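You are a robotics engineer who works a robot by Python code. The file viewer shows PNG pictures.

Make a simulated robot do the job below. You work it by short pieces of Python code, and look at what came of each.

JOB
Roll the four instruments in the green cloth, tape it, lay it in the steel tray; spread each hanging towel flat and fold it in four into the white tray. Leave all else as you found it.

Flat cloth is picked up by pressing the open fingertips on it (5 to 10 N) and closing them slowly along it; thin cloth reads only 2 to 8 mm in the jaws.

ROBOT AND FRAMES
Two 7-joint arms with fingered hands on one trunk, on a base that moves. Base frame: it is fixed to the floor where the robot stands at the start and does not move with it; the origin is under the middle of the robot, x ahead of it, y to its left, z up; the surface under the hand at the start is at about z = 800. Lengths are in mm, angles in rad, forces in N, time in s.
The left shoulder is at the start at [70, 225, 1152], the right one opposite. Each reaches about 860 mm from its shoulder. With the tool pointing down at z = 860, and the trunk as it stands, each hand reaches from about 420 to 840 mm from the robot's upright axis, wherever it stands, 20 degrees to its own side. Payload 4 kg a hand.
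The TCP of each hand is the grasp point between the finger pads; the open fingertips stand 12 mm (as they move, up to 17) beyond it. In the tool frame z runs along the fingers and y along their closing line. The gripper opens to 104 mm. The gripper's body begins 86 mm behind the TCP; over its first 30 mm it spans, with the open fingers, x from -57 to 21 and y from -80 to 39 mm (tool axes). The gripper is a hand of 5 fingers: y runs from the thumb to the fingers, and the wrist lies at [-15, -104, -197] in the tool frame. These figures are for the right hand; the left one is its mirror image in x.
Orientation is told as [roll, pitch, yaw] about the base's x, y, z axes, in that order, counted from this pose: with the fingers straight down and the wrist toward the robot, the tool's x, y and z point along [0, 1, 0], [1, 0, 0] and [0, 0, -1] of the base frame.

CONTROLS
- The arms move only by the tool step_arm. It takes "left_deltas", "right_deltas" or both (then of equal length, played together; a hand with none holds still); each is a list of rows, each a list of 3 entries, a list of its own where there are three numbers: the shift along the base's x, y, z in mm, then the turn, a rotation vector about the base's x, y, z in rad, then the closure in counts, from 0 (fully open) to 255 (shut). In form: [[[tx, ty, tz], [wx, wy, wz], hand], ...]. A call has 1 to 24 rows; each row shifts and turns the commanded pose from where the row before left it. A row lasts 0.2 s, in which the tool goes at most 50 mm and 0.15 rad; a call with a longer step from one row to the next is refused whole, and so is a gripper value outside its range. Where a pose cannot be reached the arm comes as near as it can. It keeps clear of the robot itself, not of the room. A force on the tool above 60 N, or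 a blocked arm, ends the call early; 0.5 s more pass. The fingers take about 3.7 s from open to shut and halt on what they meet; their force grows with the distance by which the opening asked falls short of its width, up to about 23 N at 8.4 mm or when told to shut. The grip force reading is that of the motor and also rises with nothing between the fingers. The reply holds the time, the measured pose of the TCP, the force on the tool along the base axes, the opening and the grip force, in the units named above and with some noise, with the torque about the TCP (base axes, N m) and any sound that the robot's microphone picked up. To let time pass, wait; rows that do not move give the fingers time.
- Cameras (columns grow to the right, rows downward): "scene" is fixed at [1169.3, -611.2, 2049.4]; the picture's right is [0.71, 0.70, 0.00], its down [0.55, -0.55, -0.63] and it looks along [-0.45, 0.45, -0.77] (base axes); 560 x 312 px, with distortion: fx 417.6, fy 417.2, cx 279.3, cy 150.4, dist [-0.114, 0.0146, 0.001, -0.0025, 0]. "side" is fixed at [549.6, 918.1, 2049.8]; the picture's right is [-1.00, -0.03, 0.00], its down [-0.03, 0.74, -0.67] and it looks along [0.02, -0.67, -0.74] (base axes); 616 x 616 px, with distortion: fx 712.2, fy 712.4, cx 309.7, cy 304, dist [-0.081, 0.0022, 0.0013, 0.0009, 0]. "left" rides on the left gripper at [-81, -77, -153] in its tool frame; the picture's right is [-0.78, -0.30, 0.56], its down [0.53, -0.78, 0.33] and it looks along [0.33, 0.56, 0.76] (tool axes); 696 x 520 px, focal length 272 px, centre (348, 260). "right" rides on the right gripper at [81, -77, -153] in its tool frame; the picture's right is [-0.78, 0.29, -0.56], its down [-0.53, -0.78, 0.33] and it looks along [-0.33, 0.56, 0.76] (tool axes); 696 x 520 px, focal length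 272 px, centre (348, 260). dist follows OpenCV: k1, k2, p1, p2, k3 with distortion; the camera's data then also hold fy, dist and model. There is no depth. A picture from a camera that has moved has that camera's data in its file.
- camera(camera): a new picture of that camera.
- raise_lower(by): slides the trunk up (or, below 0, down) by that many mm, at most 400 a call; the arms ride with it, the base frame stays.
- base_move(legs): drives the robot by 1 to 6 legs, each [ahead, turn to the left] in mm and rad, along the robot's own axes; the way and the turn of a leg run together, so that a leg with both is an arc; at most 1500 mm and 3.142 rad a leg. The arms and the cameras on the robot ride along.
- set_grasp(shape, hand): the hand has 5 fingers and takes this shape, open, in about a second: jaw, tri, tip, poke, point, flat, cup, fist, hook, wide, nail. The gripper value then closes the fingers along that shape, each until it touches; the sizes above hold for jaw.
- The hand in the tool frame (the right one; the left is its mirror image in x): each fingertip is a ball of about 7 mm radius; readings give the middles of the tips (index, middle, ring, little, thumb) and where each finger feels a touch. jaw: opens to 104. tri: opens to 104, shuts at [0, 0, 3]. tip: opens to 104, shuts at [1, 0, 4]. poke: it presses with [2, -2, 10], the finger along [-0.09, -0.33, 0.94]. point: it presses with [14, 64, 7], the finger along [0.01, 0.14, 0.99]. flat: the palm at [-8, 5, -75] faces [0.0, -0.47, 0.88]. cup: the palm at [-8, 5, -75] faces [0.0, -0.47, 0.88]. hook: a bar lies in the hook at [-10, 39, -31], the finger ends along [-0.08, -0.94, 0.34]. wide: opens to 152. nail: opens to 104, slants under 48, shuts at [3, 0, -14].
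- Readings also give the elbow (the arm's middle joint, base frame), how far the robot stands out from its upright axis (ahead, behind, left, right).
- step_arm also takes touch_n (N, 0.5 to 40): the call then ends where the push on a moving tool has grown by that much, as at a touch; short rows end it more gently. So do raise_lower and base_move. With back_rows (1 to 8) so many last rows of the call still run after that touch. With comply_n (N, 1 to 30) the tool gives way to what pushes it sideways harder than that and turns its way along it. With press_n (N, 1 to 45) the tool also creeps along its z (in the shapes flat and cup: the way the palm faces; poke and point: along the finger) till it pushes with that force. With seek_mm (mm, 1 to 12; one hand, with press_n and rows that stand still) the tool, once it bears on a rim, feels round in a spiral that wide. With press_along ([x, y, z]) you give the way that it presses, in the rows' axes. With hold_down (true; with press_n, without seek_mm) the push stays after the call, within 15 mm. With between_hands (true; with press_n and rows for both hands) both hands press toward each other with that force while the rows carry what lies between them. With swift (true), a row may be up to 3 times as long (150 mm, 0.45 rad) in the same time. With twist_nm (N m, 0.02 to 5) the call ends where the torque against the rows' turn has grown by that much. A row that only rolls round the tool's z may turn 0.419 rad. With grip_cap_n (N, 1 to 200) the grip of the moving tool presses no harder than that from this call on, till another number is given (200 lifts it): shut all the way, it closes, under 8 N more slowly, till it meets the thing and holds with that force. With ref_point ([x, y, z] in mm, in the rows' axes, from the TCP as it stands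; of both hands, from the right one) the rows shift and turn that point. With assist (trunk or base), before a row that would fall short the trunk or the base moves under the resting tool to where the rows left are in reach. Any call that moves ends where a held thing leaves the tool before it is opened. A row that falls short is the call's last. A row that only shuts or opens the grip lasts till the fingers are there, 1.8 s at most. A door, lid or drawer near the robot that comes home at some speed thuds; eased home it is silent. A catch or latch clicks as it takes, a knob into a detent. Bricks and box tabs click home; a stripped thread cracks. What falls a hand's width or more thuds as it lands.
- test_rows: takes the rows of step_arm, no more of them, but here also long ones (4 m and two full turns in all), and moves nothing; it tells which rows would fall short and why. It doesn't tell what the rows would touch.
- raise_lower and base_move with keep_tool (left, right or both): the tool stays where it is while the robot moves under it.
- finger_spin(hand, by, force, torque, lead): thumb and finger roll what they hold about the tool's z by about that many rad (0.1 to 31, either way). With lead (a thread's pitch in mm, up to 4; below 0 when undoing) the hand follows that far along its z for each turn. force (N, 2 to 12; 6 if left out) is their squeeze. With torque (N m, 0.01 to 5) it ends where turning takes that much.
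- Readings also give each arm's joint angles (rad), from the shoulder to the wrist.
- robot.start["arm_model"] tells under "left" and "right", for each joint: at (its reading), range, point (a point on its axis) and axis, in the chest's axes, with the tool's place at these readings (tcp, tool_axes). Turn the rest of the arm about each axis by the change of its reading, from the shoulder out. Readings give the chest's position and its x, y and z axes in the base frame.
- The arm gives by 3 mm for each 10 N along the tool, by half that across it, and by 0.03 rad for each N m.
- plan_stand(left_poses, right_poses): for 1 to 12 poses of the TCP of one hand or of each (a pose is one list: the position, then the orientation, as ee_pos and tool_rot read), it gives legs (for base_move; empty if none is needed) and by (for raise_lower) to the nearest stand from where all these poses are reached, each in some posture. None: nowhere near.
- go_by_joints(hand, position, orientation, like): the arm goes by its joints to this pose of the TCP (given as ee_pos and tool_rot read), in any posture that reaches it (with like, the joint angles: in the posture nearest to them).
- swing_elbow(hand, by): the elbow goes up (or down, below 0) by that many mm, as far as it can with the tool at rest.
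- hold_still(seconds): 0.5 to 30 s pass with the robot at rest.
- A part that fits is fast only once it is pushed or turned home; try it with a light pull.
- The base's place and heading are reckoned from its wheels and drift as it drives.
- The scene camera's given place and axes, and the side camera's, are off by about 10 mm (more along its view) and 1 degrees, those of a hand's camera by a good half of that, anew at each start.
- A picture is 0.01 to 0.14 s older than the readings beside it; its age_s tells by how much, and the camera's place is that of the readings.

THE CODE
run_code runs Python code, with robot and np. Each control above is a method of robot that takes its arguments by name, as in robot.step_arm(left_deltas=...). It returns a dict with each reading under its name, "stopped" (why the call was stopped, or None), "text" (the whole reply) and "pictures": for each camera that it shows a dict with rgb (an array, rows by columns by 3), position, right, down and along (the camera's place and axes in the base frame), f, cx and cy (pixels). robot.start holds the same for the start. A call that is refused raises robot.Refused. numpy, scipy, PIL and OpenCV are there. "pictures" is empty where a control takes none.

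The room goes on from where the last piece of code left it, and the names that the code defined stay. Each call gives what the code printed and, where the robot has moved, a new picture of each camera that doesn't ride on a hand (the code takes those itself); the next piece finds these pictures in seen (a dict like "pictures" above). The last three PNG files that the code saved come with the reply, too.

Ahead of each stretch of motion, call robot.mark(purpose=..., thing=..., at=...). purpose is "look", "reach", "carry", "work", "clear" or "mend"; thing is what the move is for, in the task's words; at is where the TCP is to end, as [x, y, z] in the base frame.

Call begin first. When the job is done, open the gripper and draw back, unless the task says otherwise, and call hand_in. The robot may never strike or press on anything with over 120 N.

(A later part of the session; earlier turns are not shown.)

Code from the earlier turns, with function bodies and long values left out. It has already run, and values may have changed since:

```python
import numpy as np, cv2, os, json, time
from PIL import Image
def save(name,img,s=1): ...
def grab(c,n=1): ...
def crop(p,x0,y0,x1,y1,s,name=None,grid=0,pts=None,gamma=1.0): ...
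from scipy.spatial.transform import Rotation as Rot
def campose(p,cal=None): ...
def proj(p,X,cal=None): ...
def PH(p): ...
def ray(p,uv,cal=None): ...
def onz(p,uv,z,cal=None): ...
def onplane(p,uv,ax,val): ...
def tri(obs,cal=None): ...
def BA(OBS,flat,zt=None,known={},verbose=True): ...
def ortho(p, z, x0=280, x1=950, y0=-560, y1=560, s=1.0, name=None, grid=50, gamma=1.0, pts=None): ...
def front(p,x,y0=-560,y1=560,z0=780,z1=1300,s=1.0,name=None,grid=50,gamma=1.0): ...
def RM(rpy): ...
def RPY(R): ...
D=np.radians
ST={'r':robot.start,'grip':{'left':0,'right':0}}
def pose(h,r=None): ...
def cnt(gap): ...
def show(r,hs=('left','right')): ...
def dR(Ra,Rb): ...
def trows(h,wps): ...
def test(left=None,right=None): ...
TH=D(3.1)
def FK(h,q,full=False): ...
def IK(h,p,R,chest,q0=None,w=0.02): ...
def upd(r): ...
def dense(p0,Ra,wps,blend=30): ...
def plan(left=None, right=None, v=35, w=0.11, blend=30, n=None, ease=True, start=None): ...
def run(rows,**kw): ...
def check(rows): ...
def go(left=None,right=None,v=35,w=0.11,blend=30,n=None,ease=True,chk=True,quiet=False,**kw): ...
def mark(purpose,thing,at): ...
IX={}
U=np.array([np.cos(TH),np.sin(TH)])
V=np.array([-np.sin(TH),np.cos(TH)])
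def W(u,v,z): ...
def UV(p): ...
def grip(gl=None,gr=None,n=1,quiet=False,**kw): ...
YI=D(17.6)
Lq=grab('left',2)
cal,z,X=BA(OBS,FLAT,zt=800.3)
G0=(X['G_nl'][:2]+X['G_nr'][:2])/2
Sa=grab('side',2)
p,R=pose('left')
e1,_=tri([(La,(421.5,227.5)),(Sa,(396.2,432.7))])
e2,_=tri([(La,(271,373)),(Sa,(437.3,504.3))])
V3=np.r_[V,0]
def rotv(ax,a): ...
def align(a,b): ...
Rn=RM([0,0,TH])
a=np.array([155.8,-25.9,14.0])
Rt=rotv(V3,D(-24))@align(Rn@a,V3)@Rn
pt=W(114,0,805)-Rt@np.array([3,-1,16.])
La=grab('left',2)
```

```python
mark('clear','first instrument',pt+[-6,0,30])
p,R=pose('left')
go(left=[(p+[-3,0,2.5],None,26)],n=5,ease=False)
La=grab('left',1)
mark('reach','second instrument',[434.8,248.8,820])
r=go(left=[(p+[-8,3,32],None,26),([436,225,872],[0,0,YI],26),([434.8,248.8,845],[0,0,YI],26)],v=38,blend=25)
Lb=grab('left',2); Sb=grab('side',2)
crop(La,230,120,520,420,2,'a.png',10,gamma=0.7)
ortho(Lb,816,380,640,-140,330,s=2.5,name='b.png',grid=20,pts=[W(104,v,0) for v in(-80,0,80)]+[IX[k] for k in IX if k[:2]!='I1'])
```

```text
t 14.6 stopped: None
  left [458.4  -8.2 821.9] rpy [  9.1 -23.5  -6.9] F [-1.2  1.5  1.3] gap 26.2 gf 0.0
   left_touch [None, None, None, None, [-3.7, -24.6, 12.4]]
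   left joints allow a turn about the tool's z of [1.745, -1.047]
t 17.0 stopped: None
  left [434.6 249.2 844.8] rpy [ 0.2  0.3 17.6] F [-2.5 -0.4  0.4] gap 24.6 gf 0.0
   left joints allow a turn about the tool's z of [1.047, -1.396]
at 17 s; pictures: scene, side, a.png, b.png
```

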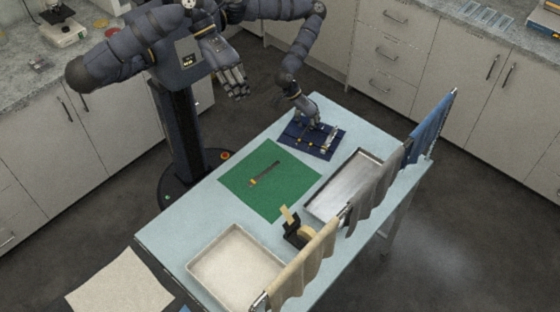

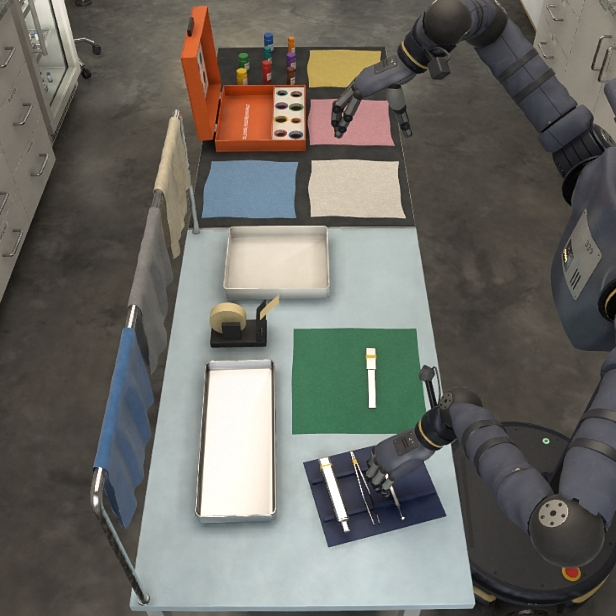

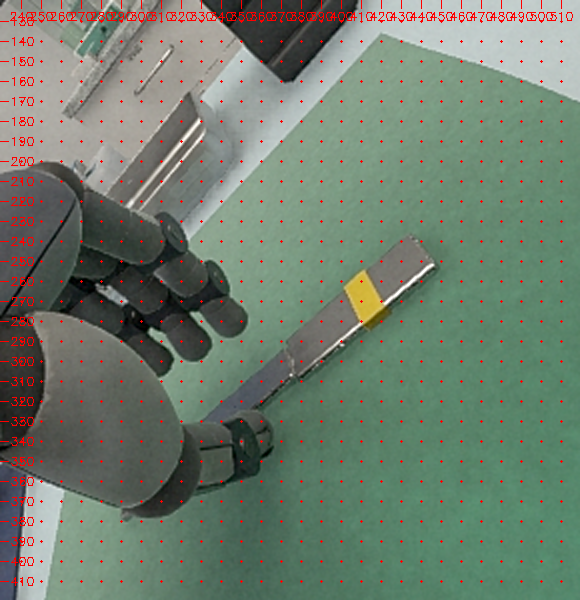

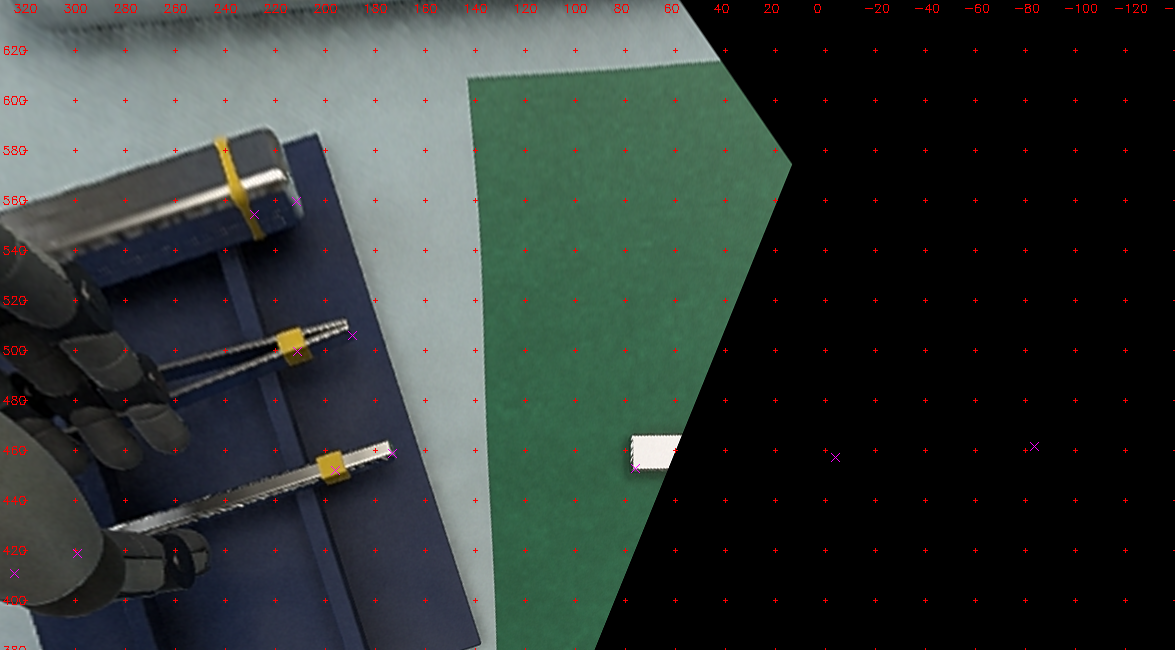

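```python
def orthoT(p,z,u0=-40,u1=320,v0=-180,v1=180,s=2.5,name=None,grid=20,gamma=1.0,pts=None):
    us=np.arange(u1,u0,-1/s); vs=np.arange(v1,v0,-1/s)
    UU,VV=np.meshgrid(us,vs,indexing='ij')
    Wd=np.c_[G0+np.outer(UU.ravel(),U)+np.outer(VV.ravel(),V),np.full(UU.size,z)]
    uv=proj(p,Wd).astype(np.float32)
    o,R=campose(p); uv[((Wd-o)@R[:,2])<5]=-1
    im=cv2.remap(np.asarray(p['rgb'],np.float32),uv[:,0].reshape(UU.shape),uv[:,1].reshape(UU.shape),cv2.INTER_CUBIC).clip(0,255)
    if gamma!=1: im=255*(im/255)**gamma
    im=im.astype(np.uint8).copy()
    if grid:
        lab=grid*max(1,int(np.ceil(40/(grid*s))))
        for u in range(int(np.ceil(u0/grid))*grid,int(u1),grid):
            if u%lab==0: cv2.putText(im,str(u),(2,int((u1-u)*s)+4),0,0.4,(255,0,0),1)
            for v in range(int(np.ceil(v0/grid))*grid,int(v1),grid):
                cv2.drawMarker(im,(int(round((v1-v)*s)),int(round((u1-u)*s))),(255,0,0),cv2.MARKER_CROSS,3,1)
        for v in range(int(np.ceil(v0/grid))*grid,int(v1),grid):
            if v%lab==0: cv2.putText(im,str(v),(int((v1-v)*s)-12,12),0,0.4,(255,0,0),1)
    if pts is not None:
        for q in pts:
            q=UV(q); cv2.drawMarker(im,(int(round((v1-q[1])*s)),int(round((u1-q[0])*s))),(255,0,255),cv2.MARKER_TILTED_CROSS,8,1)
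    if name: Image.fromarray(im).save(name)
    return im
orthoT(Sb,807,60,160,-110,110,s=5,name='a.png',grid=10)
go(left=[([435.3,249,820.3],[0,0,YI],26)],v=14)
r=grip(gl=0,n=1,grip_cap_n=9)
La=grab('left',1)
mark('carry','second instrument',W(120,0,818))
r=go(left=[([436,244,846],None)],v=14)
Lb=grab('left',2)
Image.fromarray(np.hstack([crop(La,260,170,470,400,2.6,gamma=0.7),crop(Lb,260,170,470,400,2.6,gamma=0.7)])).save('b.png')
```

```text
t 17.9 stopped: None
  left [435.7 248.1 820.4] rpy [-0.2  0.1 17.5] F [-1.1  1.2  0.6] gap 24.6 gf 0.0
   left joints allow a turn about the tool's z of [1.222, -1.571]
t 19.3 stopped: None
  left [435.1 249.  820.1] rpy [-0.2  0.1 17.6] F [-1.9  1.3  0.1] gap 3.2 gf 8.6
   left_mean force [-1.46, 1.27, 0.74]
   left_touch [[-6.1, 5.9, 3.7], [9.5, 3.8, 3.1], [27.8, 1.4, 0.2], None, [-0.1, -3.2, 2.4]]
   right_mean force [0.56, -0.29, -1.22]
   left joints allow a turn about the tool's z of [1.222, -1.571]
t 20.6 stopped: None
  left [436.4 244.  846. ] rpy [-0.2  0.1 17.6] F [-1.3  0.9 -1.1] gap 1.2 gf 8.9
   left_touch [[-6.0, 5.5, 3.7], [10.4, 4.9, 3.1], [26.8, 2.0, -0.1], None, [0.2, -3.2, 5.0]]
   left joints allow a turn about the tool's z of [1.047, -1.396]
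at 21 s; pictures: scene, side, a.png, b.png
```

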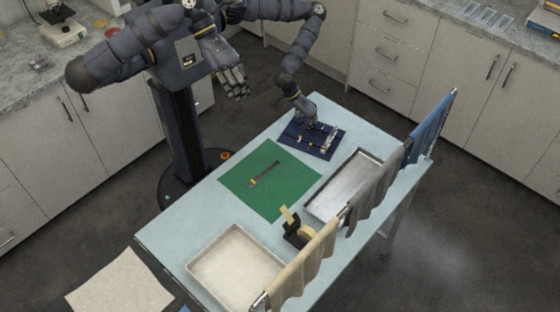

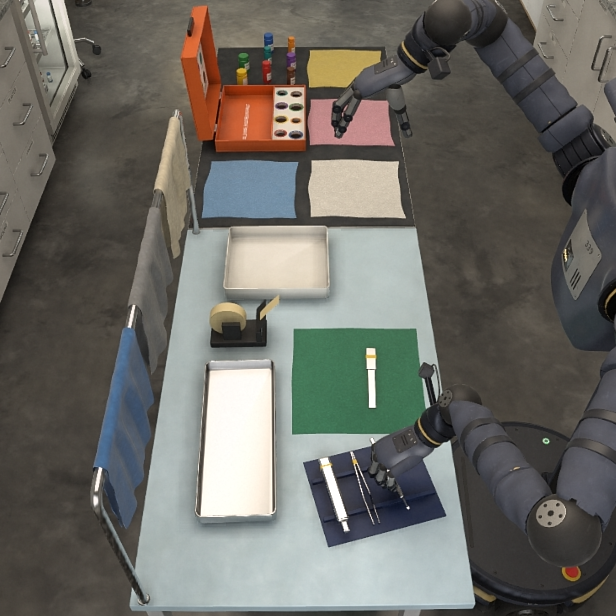

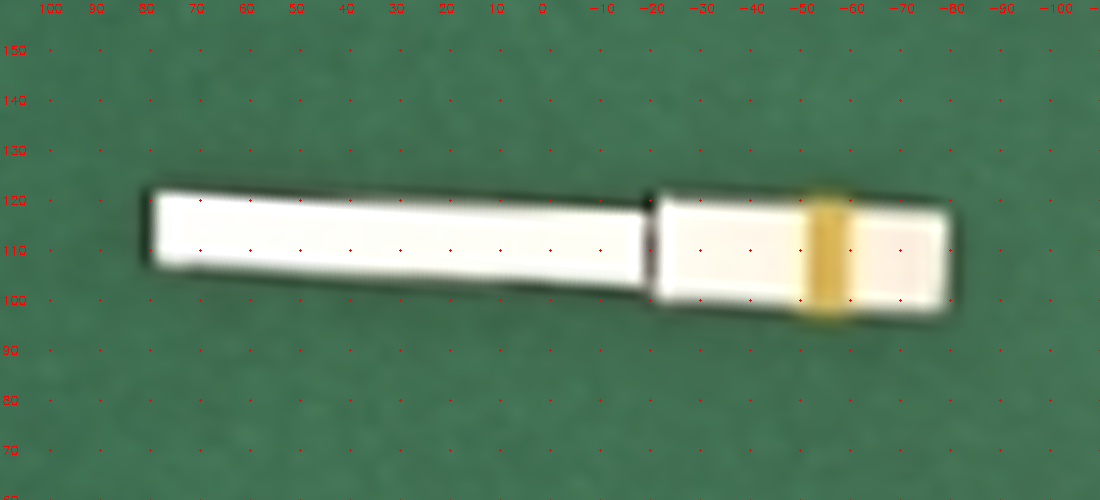

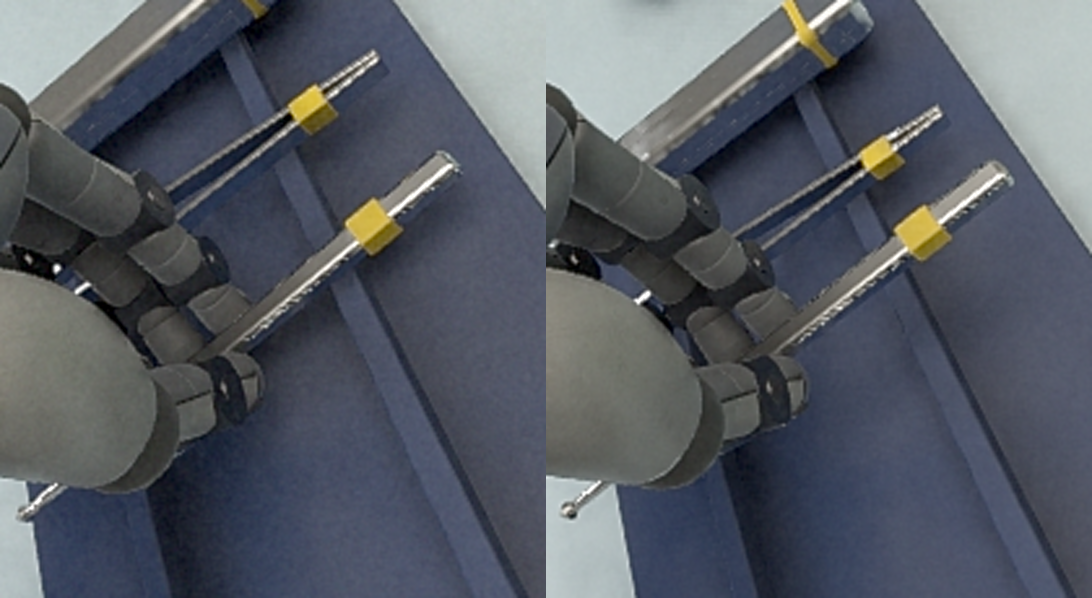

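```python
def placeR(a,pitch,skew=0):
    d=rotv([0,0,1],D(skew))@V3
    return rotv(d,D(pitch))@align(Rn@np.array(a,float),d)@Rn
Rt=placeR([1,-0.115,0],-17,-2)
pt=W(95,0,810.5)-Rt@np.array([1,1.2,4.]); print(pt,np.degrees(RPY(Rt)))
mark('carry','second instrument',pt)
r=go(left=[([440,170,862],[0,0,D(10)]),(pt+[0,12,32],Rt),(pt,Rt)],v=32,blend=25)
p,R=pose('left')
mark('clear','second instrument',pt+[0,0,30])
go(left=[(p+[0,0,2],None,16)],n=3,ease=False)
mark('reach','tweezers',[482,263,821])
r=go(left=[(p+[-3,3,32],None,16),([478,238,872],[0,0,YI],30),([482.3,263.1,846],[0,0,YI],30)],v=38,blend=25)
Sb=grab('side',3); orthoT(Sb,807,60,160,-110,110,s=5,name='a.png',grid=10)
```

```text
[445.7  -5.2 813.9] [  2.  -16.9  -5.8]
t 23.1 stopped: None
  left [445.4  -5.8 815.8] rpy [  2.  -17.4  -5.8] F [-2.6  0.8  2.2] gap 1.2 gf 9.3
   left_touch [[-5.9, 6.0, 3.7], [10.9, 4.2, 3.5], [26.5, 1.9, 0.2], None, [-0.7, -4.2, 6.8]]
   left joints allow a turn about the tool's z of [3.84, -0.873]
t 24.6 stopped: None
  left [446.3  -5.8 817.7] rpy [  1.9 -17.4  -5.7] F [-0.2  0.5  3.4] gap 15.8 gf 0.1
   left_touch [None, None, None, None, [-3.5, -19.7, 11.5]]
   left joints allow a turn about the tool's z of [3.84, -1.222]
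t 27.1 stopped: None
  left [481.4 263.5 844.5] rpy [ 0.1  0.3 17.6] F [-1.1  0.4  0.5] gap 28.0 gf 0.0
   left joints allow a turn about the tool's z of [0.873, -1.745]
at 27 s; pictures: scene, side, a.png
```

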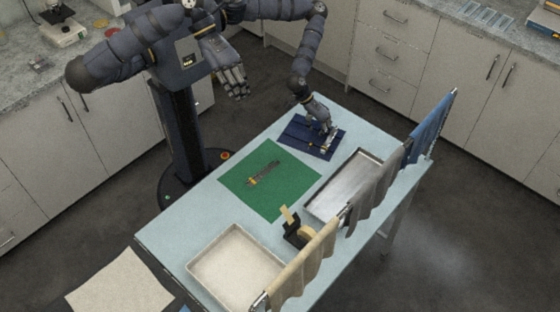

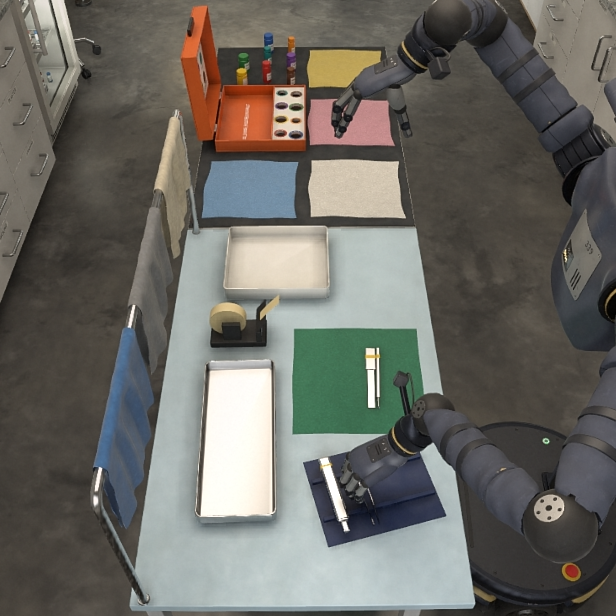

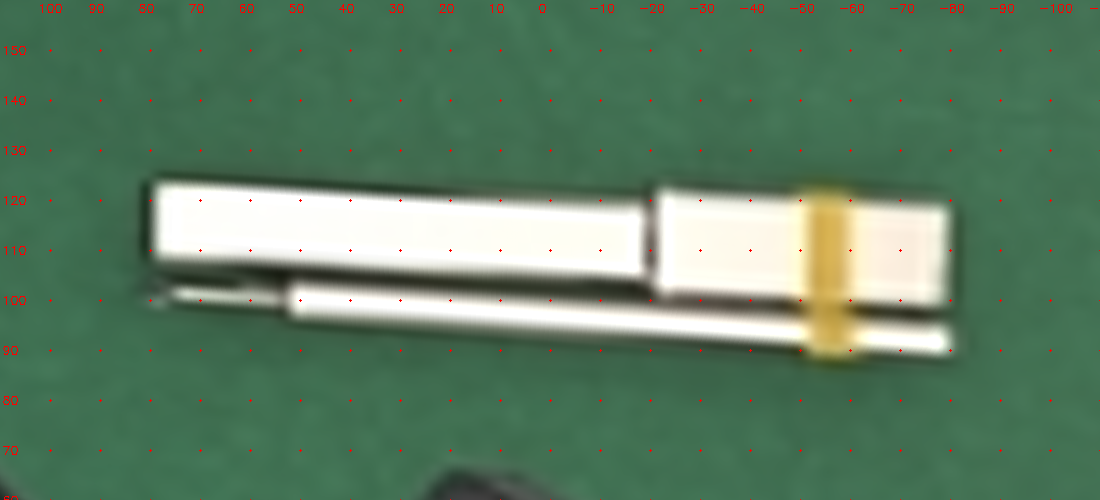

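```python
go(left=[([482.8,263.3,820.8],[0,0,YI],30)],v=14)
r=grip(gl=0,n=1,grip_cap_n=8)
La=grab('left',1)
mark('carry','tweezers',W(111,0,820))
r=go(left=[([483,258,846],None)],v=14)
Lb=grab('left',2)
Image.fromarray(np.hstack([crop(La,250,170,470,400,2.6,gamma=0.7),crop(Lb,250,170,470,400,2.6,gamma=0.7)])).save('b.png')
Sb=grab('side',2); crop(Sb,310,420,420,540,6,'a.png',10)
```

```text
t 28.2 stopped: None
  left [482.4 263.4 820.8] rpy [ 0.1  0.3 17.5] F [-3.   0.6  3. ] gap 27.8 gf 0.0
   left_touch [None, [11.2, 48.3, -13.7], None, None, None]
   left joints allow a turn about the tool's z of [1.047, -1.745]
t 29.8 stopped: None
  left [482.8 263.5 820.7] rpy [ 0.1  0.4 17.5] F [-1.5  0.3  1.8] gap 6.8 gf 8.3
   left_mean force [-1.94, 0.45, 1.83]
   left_touch [[-5.5, 4.9, 4.4], [11.4, 4.5, 3.6], [27.1, 2.3, 0.0], None, [-1.0, -8.5, 2.4]]
   right_mean force [0.71, -1.94, -0.03]
   left joints allow a turn about the tool's z of [1.047, -1.745]
t 30.9 stopped: None
  left [483.1 257.1 846.4] rpy [ 0.1  0.3 17.5] F [-1.1  0.4 -1.3] gap 5.8 gf 7.6
   left_touch [[-6.0, 4.9, 4.2], [11.2, 4.5, 4.9], [26.6, 3.2, -0.6], None, [-0.2, -9.2, 2.7]]
   left joints allow a turn about the tool's z of [1.047, -1.745]
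at 31 s; pictures: scene, side, b.png, a.png
```

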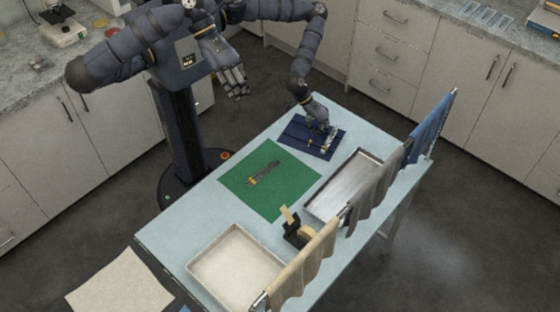

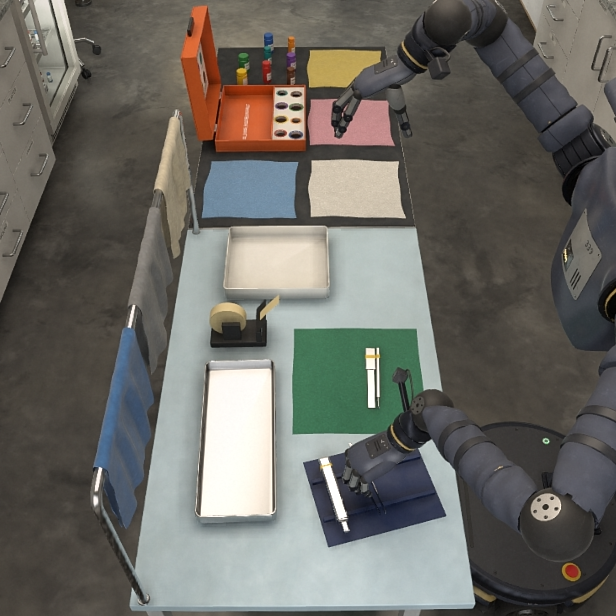

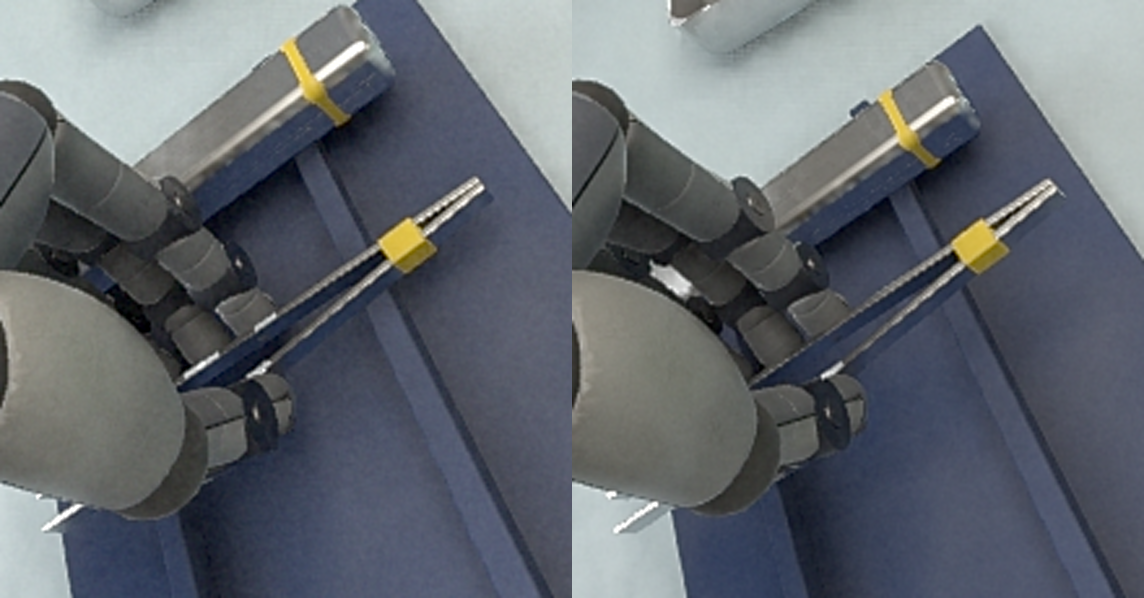

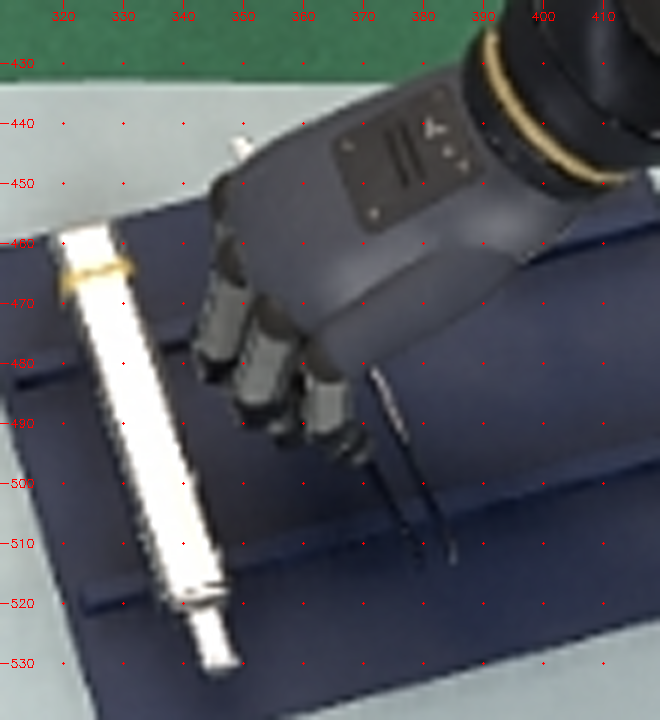

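```python
p,R=pose('left')
e1,_=tri([(Lb,(433.8,240.5)),(Sb,(349.5,442.8))]); t1=(e1-p)@R; print(e1,_,t1)
e2,_=tri([(Lb,(266,373.5)),(Sb,(385,513))]); t2=(e2-p)@R+[0,5,0]; print(e2,_,t2)
a=t2-t1; print(a, np.linalg.norm(a))
a[2]=np.clip(a[2],-8,8)
Rt=placeR(a,12,-2)
c=np.array([0,-2,4.3])
pt=W(111,0,815)-Rt@c; print(pt,np.degrees(RPY(Rt)))
assert abs(a[1]/a[0])<0.15 and 140<np.linalg.norm(a)<170
mark('carry','tweezers',pt)
r=go(left=[([478,170,862],[0,0,D(10)]),(pt+[0,12,32],Rt),(pt,Rt)],v=32,blend=25)
p,R=pose('left')
mark('clear','tweezers',pt+[0,0,30])
go(left=[(p+[0,0,2],None,19)],n=3,ease=False)
mark('reach','fourth instrument',[537,281,831])
r=go(left=[(p+[0,3,34],None,19),([530,250,885],[0,0,YI],44),([537.5,280,860],[0,0,YI],44)],v=38,blend=25)
Sb=grab('side',3); orthoT(Sb,809,60,160,-110,110,s=5,name='a.png',grid=10)
Lb=grab('left',2); ortho(Lb,834,480,620,180,380,s=4,name='b.png',grid=20,pts=[IX[k] for k in IX if k[:2]=='I4'])
```

```text
[510.7 185.5 846.4] [-0.   0.1 -0.2 -0.1] [-76.6   4.8  -0.2]
[445.2 328.7 845.8] [-0.   0.1 -0.3 -0. ] [79.7 -9.7  0.8]
[156.2 -14.5   1.1] 156.91118642341695
[466.9  -3.6 818.8] [-0.7 12.  -4.3]
t 33.3 stopped: None
  left [467.1  -3.3 818. ] rpy [-0.9 11.9 -4.5] F [-2.9  0.8  0.2] gap 6.4 gf 7.4
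   left_touch [[-6.2, 4.8, 4.0], [10.2, 4.3, 5.5], [26.7, 3.4, -0.6], None, [1.6, -9.7, 2.9]]
   left joints allow a turn about the tool's z of [0.873, -2.094]
t 35.0 stopped: None
  left [466.7  -2.7 820.1] rpy [-1.  11.8 -4.5] F [-1.6  1.4 -0.4] gap 17.6 gf 0.1
   left joints allow a turn about the tool's z of [0.873, -2.094]
t 37.3 stopped: None
  left [537.5 280.  860. ] rpy [-0.1  0.  17.6] F [-1.4  1.2  1.5] gap 42.6 gf 0.1
   left joints allow a turn about the tool's z of [0.873, -1.92]
at 37 s; pictures: scene, side, a.png, b.png
```

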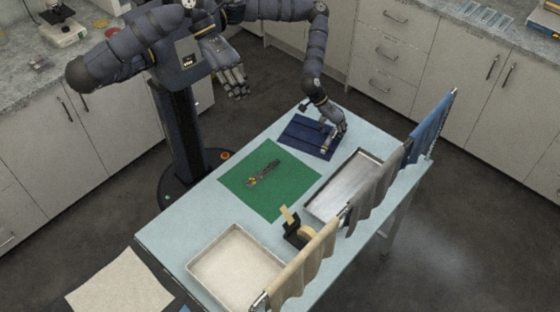

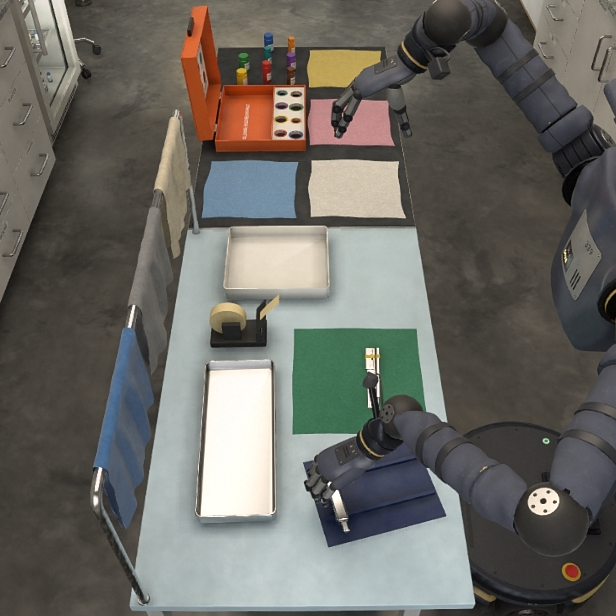

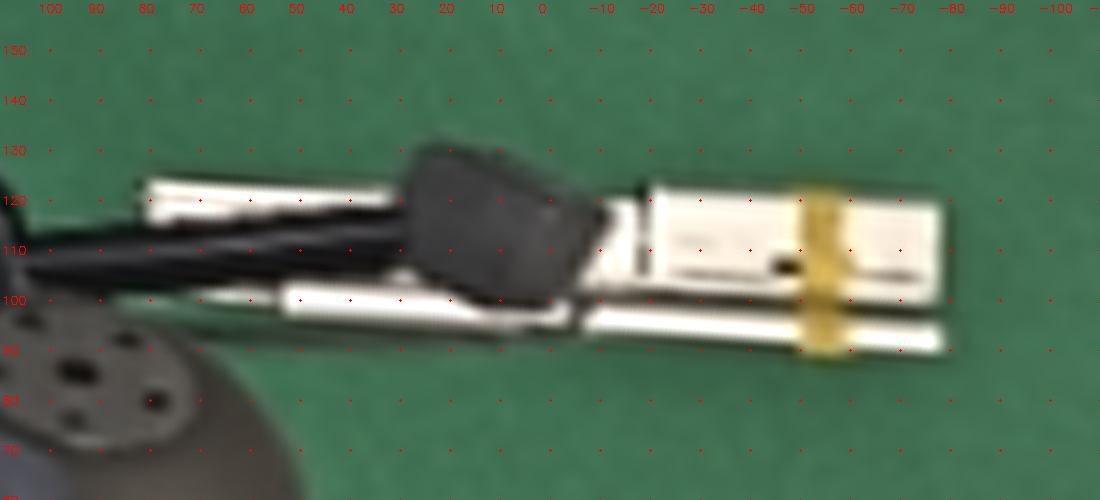

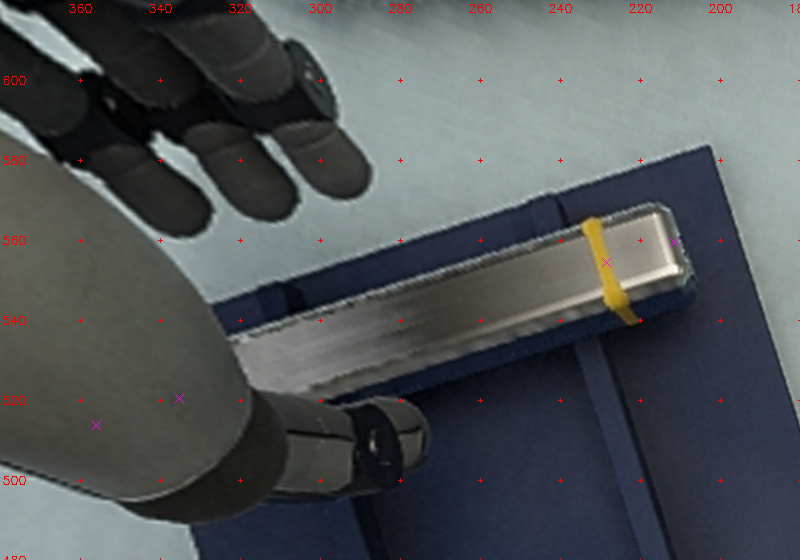

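```python
go(left=[([539.3,276.6,830],[0,0,YI],44)],v=14)
r=grip(gl=0,n=1,grip_cap_n=14)
La=grab('left',1)
mark('carry','fourth instrument',W(135,-6,822))
r=go(left=[([538,270,858],None)],v=14)
Lb=grab('left',2)
Image.fromarray(np.hstack([crop(La,240,170,470,410,2.6,gamma=0.7),crop(Lb,240,170,470,410,2.6,gamma=0.7)])).save('b.png')
Sb=grab('side',2); crop(Sb,290,420,420,540,6,'a.png',10)
```

```text
t 38.6 stopped: None
  left [539.4 276.5 829.7] rpy [ 0.   0.  17.7] F [-1.5  0.3  0.7] gap 42.6 gf 0.1
   left joints allow a turn about the tool's z of [0.873, -2.094]
t 40.5 stopped: None
  left [539.3 276.6 829.8] rpy [ 0.  -0.1 17.7] F [-1.6  0.4  0.6] gap 17.2 gf 13.5
   left_mean force [-1.47, 0.42, 0.77]
   left_touch [[-6.7, 12.9, 4.0], [10.8, 10.7, 3.5], [27.1, 8.4, -0.4], None, [-1.4, -10.8, 3.1]]
   right_mean force [0.86, -1.72, -0.42]
   left joints allow a turn about the tool's z of [0.873, -2.094]
t 41.7 stopped: None
  left [537.8 269.4 858.4] rpy [ 0.3  0.1 17.6] F [-1.2 -0.5  1.1] gap 17.4 gf 14.5
   left_touch [[-5.6, 12.7, 4.3], [10.2, 11.3, 3.8], [27.2, 9.5, -0.2], None, [-0.2, -10.9, 2.3]]
   left joints allow a turn about the tool's z of [0.873, -1.92]
at 42 s; pictures: scene, side, b.png, a.png
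```

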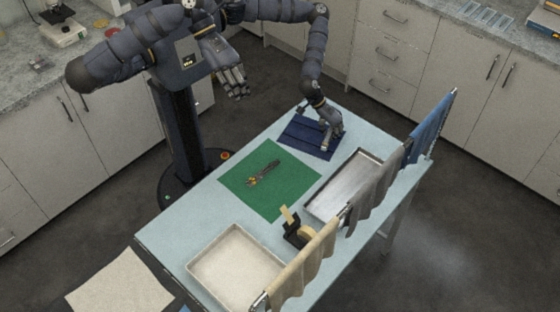

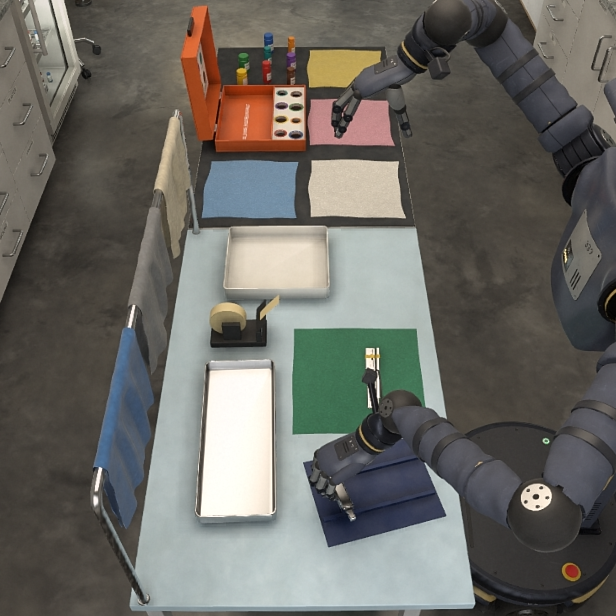

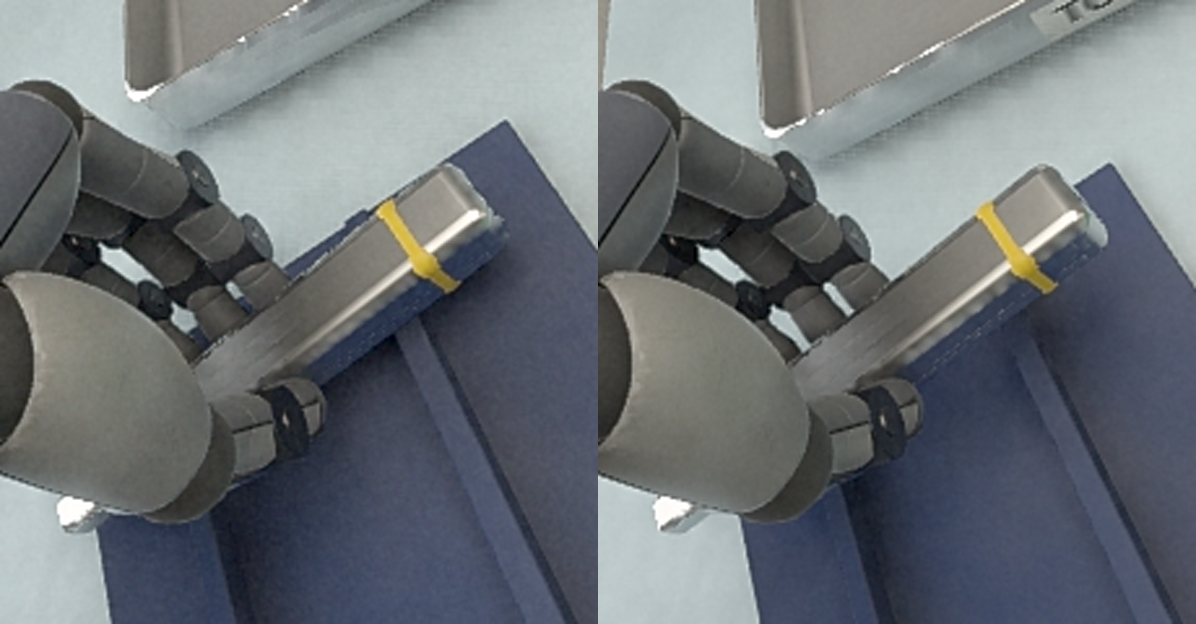

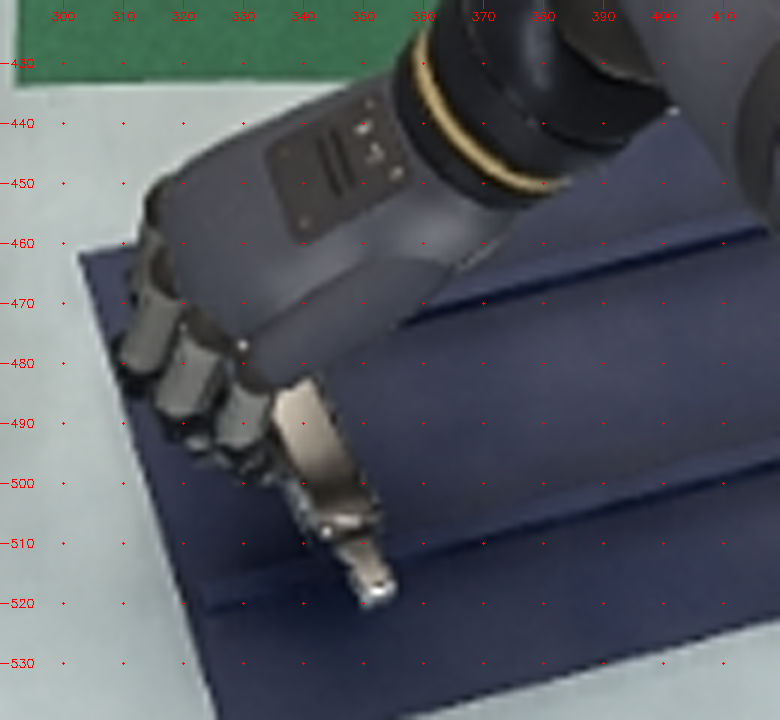

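```python
Rt=placeR([1,-0.10,0],17,-1.5)
pt=W(146.5,-9,802.8)-Rt@np.array([0,12,18.]); print(pt,np.degrees(RPY(Rt)))
mark('carry','fourth instrument',pt)
r=go(left=[([525,170,872],[0,0,D(10)]),(pt+[2,12,34],Rt),(pt,Rt)],v=32,blend=25)
p,R=pose('left')
mark('clear','fourth instrument',pt+[0,0,45])
go(left=[(p+[0,0,1.5],None,34)],n=3,ease=False)
r=go(left=[(p+[0,4,32],None,34),(W(70,70,875),[0,0,TH],34)],v=30,blend=25)
Sb=grab('side',3); orthoT(Sb,812,60,170,-110,110,s=5,name='a.png',grid=10)
Lb=grab('left',3); save('b.png',Lb['rgb'],1.6)
```

```text
[493.8  -9.5 823.5] [-1.7 16.9 -4.4]
t 44.4 stopped: None
  left [493.7  -9.  823.5] rpy [-1.7 16.6 -4. ] F [-0.5  0.9 -0.2] gap 17.6 gf 13.9
   left_touch [[-5.8, 13.5, 4.5], [11.3, 11.3, 4.2], [27.8, 9.9, -0.6], None, [-0.6, -10.8, 2.8]]
   left joints allow a turn about the tool's z of [2.269, -1.745]
t 46.0 stopped: None
  left [494.1  -9.1 824.9] rpy [-1.7 16.6 -3.9] F [-1.1  0.4  0.8] gap 31.6 gf 0.2
   left joints allow a turn about the tool's z of [2.269, -1.745]
t 47.7 stopped: None
  left [419.2  63.9 875.5] rpy [0.  0.  2.9] F [-2.1  0.6 -1.5] gap 31.6 gf 0.0
   left joints allow a turn about the tool's z of [1.396, -1.222]
at 48 s; pictures: scene, side, a.png, b.png
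```

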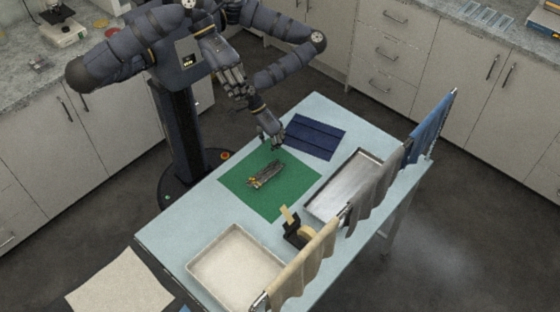

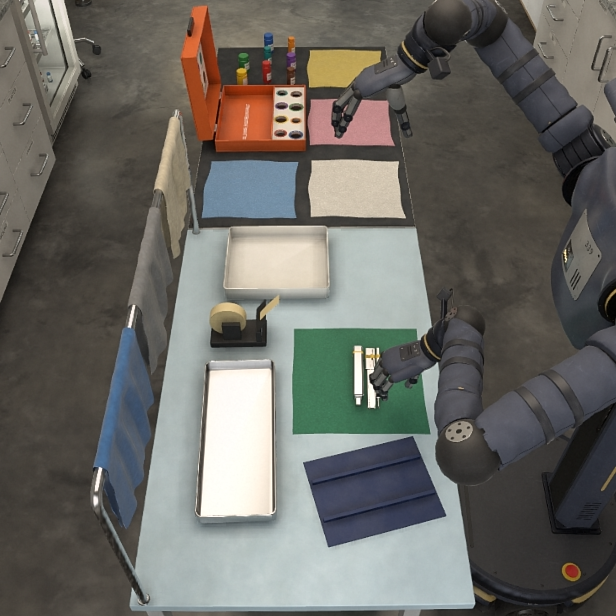

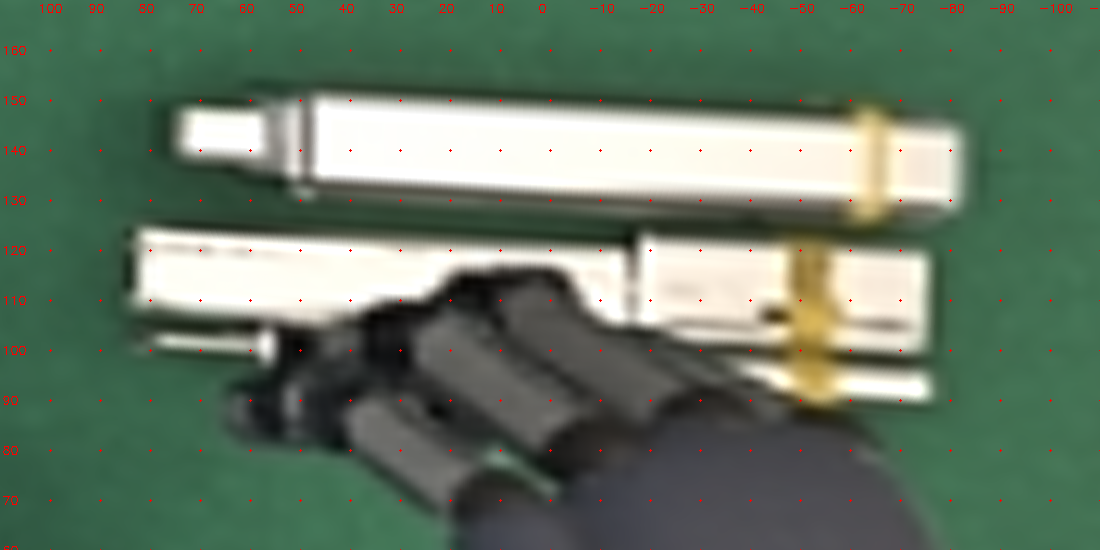

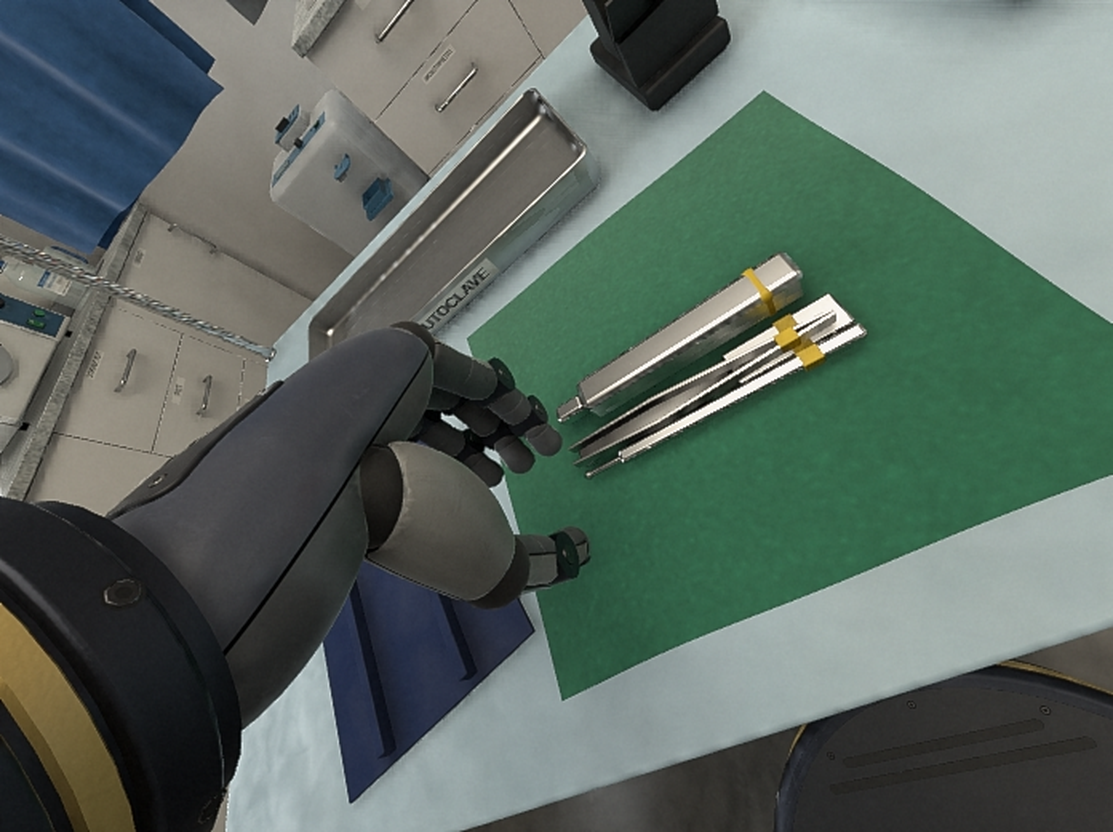

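```python
ch=np.array([0,0,1232.])
qB=[1.3,0.8,-1.9,2.3,0.3,-1.5,1.9]; qA=[1.3,0.8,-1.9,2.3,0.3-np.pi+0.1,1.5,1.9-np.pi]
tests=[(W(25,-104,813),[0,0,3]),(W(25,-104,870),[0,0,3]),(W(150,-104,840),[0,45,3]),(W(130,-60,820),[0,-30,3]),([690,-114,895],[0,-37,0]),([560,0,870],[0,-37,0]),([870,-200,1000],[0,-60,0]),([870,-380,1000],[0,-60,0]),([720,-340,830],[0,0,0]),([400,-220,815],[0,0,0])]
for p,e in tests:
    out=[]
    for q0 in (qA,qB):
        q,ep,er=IK('right',np.array(p),D(e),ch,q0); out.append((np.round(q,2).tolist(),round(ep),round(er)))
    print(np.round(p),e,out)
print(ST['r']['left_joint angles'])
```

```text
[ 384. -112.  813.] [0, 0, 3] [([1.6, 0.36, -2.52, 2.22, -2.81, 1.25, -0.79], 1, 1), ([1.17, 0.69, -2.02, 2.23, 0.2, -1.38, 1.85], 0, 0)]
[ 384. -112.  870.] [0, 0, 3] [([1.28, 0.72, -1.96, 2.35, -2.8, 1.46, -1.33], 0, 0), ([1.27, 0.73, -1.96, 2.35, 0.34, -1.46, 1.81], 0, 0)]
[ 509. -105.  840.] [0, 45, 3] [([1.16, 0.39, -1.45, 1.23, -1.81, 1.51, -2.36], 0, 0), ([1.15, 0.39, -1.43, 1.23, 1.31, -1.52, 0.78], 0, 0)]
[486. -62. 820.] [0, -30, 3] [([1.53, 0.02, -2.52, 1.91, -2.81, 1.58, -0.63], 15, 10), ([1.11, 0.46, -2.1, 1.93, -0.31, -1.51, 2.04], 0, 0)]
[ 690 -114  895] [0, -37, 0] [([1.69, 0.15, -2.52, 1.47, -2.81, 1.07, -0.8], 11, 10), ([1.3, 0.49, -1.95, 1.51, -0.19, -1.06, 2.0], 0, 0)]
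[560   0 870] [0, -37, 0] [([1.61, -0.11, -2.52, 1.72, -2.81, 1.52, -0.6], 5, 4), ([1.19, 0.26, -2.02, 1.73, -0.2, -1.54, 2.02], 0, 0)]
[ 870 -200 1000] [0, -60, 0] [([1.16, 0.04, -0.5, 0.08, -2.81, -0.49, -2.95], 18, 5), ([1.38, 0.24, -2.19, 0.65, -0.61, -0.74, 2.7], 0, 0)]
[ 870 -380 1000] [0, -60, 0] [([1.18, 0.32, -1.2, 0.13, -2.32, -0.51, -2.71], 1, 0), ([1.15, 0.5, -1.37, 0.54, -1.57, -0.42, 2.95], 10, 3)]
[ 720 -340  830] [0, 0, 0] [([1.19, 0.64, -1.53, 0.87, -1.94, 0.62, -2.74], 0, 0), ([1.18, 0.64, -1.51, 0.87, 1.19, -0.63, 0.4], 0, 0)]
[ 400 -220  815] [0, 0, 0] [([0.75, 1.09, -1.44, 2.21, -2.81, 1.14, -1.77], 6, 4), ([1.23, 1.04, -2.07, 2.24, 0.16, -1.11, 1.75], 0, 0)]
[1.272, 0.529, -1.859, 2.194, 0.473, -1.555, 1.866]
at 48 s; pictures: none, as the robot has not moved
```

```python
mark('reach','green cloth near edge',W(24,104,813))
r=go(left=[(W(24,104,850),[0,0,TH],30)],v=30)
mark('reach','green cloth near edge',W(24,-104,813))
try:
    r=upd(robot.go_by_joints(hand='right',position=W(40,-125,900).tolist(),orientation=[0,0,float(TH)],like=[1.3,0.75,-1.96,2.35,0.34,-1.46,1.81])); show(r); print(r['right_joint angles'])
except robot.Refused as e: print('REFUSED',e)
```

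```text
t 49.2 stopped: None
  left [371.6  96.2 850.4] rpy [0.2 0.  2.9] F [-1.1  0.  -1. ] gap 28.8 gf 0.1
   left joints allow a turn about the tool's z of [1.396, -1.047]
t 53.8 stopped: None
  left [371.6  96.1 850.1] rpy [0.2 0.1 2.9] F [-2.6 -0.5  0.8] gap 28.8 gf 0.0
  right [ 400.3 -132.6  899.5] rpy [ 0.1 -0.2  3. ] F [ 2.2 -0.6  1.1] gap 103.8 gf 0.0
[1.299, 0.836, -1.852, 2.391, 0.428, -1.428, 1.684]
at 54 s; pictures: scene, side
```

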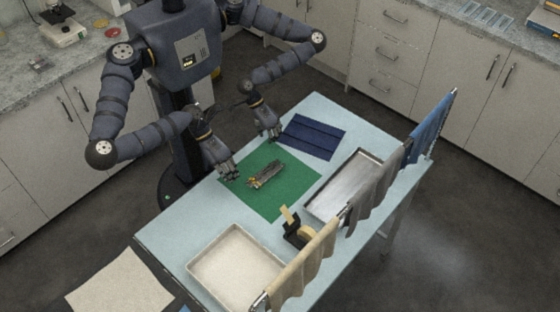

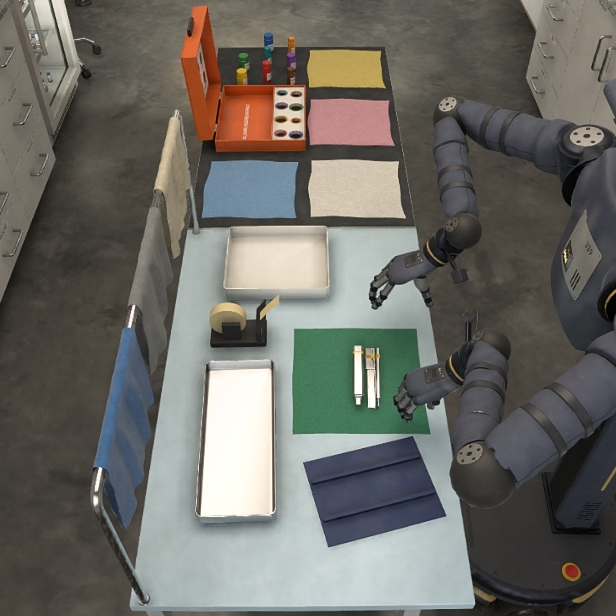

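```python
L2=grab('left',3); R2=grab('right',5); S2=grab('side',3)
save('a.png',R2['rgb'],1.6)
Image.fromarray(np.hstack([orthoT(L2,801.8,-50,300,-160,160,s=2.2),orthoT(R2,801.8,-50,300,-160,160,s=2.2)])).save('b.png')
orthoT(S2,801.8,-50,300,-160,160,s=2.5,name='c.png')
print(test(left=[(W(24,104,850),[0,0,TH]),(W(24,104,812),[0,0,TH]),(W(100,104,860),[0,D(20),TH]),(W(155,104,835),[0,D(45),TH])],right=[(W(24,-104,850),[0,0,TH]),(W(24,-104,812),[0,0,TH]),(W(100,-104,860),[0,D(20),TH]),(W(155,-104,835),[0,D(45),TH])]))
```

```text
every row is in reach
left fingertips at the last pose, as now bent (base frame): [[515.0, 98.0, 817.0], [514.0, 115.0, 817.0], [517.0, 132.0, 819.0], [526.0, 147.0, 826.0], [484.0, 102.0, 849.0]]
right fingertips at the last pose, as now bent (base frame): [[552.0, -96.0, 792.0], [553.0, -113.0, 791.0], [556.0, -130.0, 794.0], [569.0, -144.0, 808.0], [470.0, -107.0, 876.0]]
at 54 s; pictures: scene, side, a.png, b.png, c.png
```

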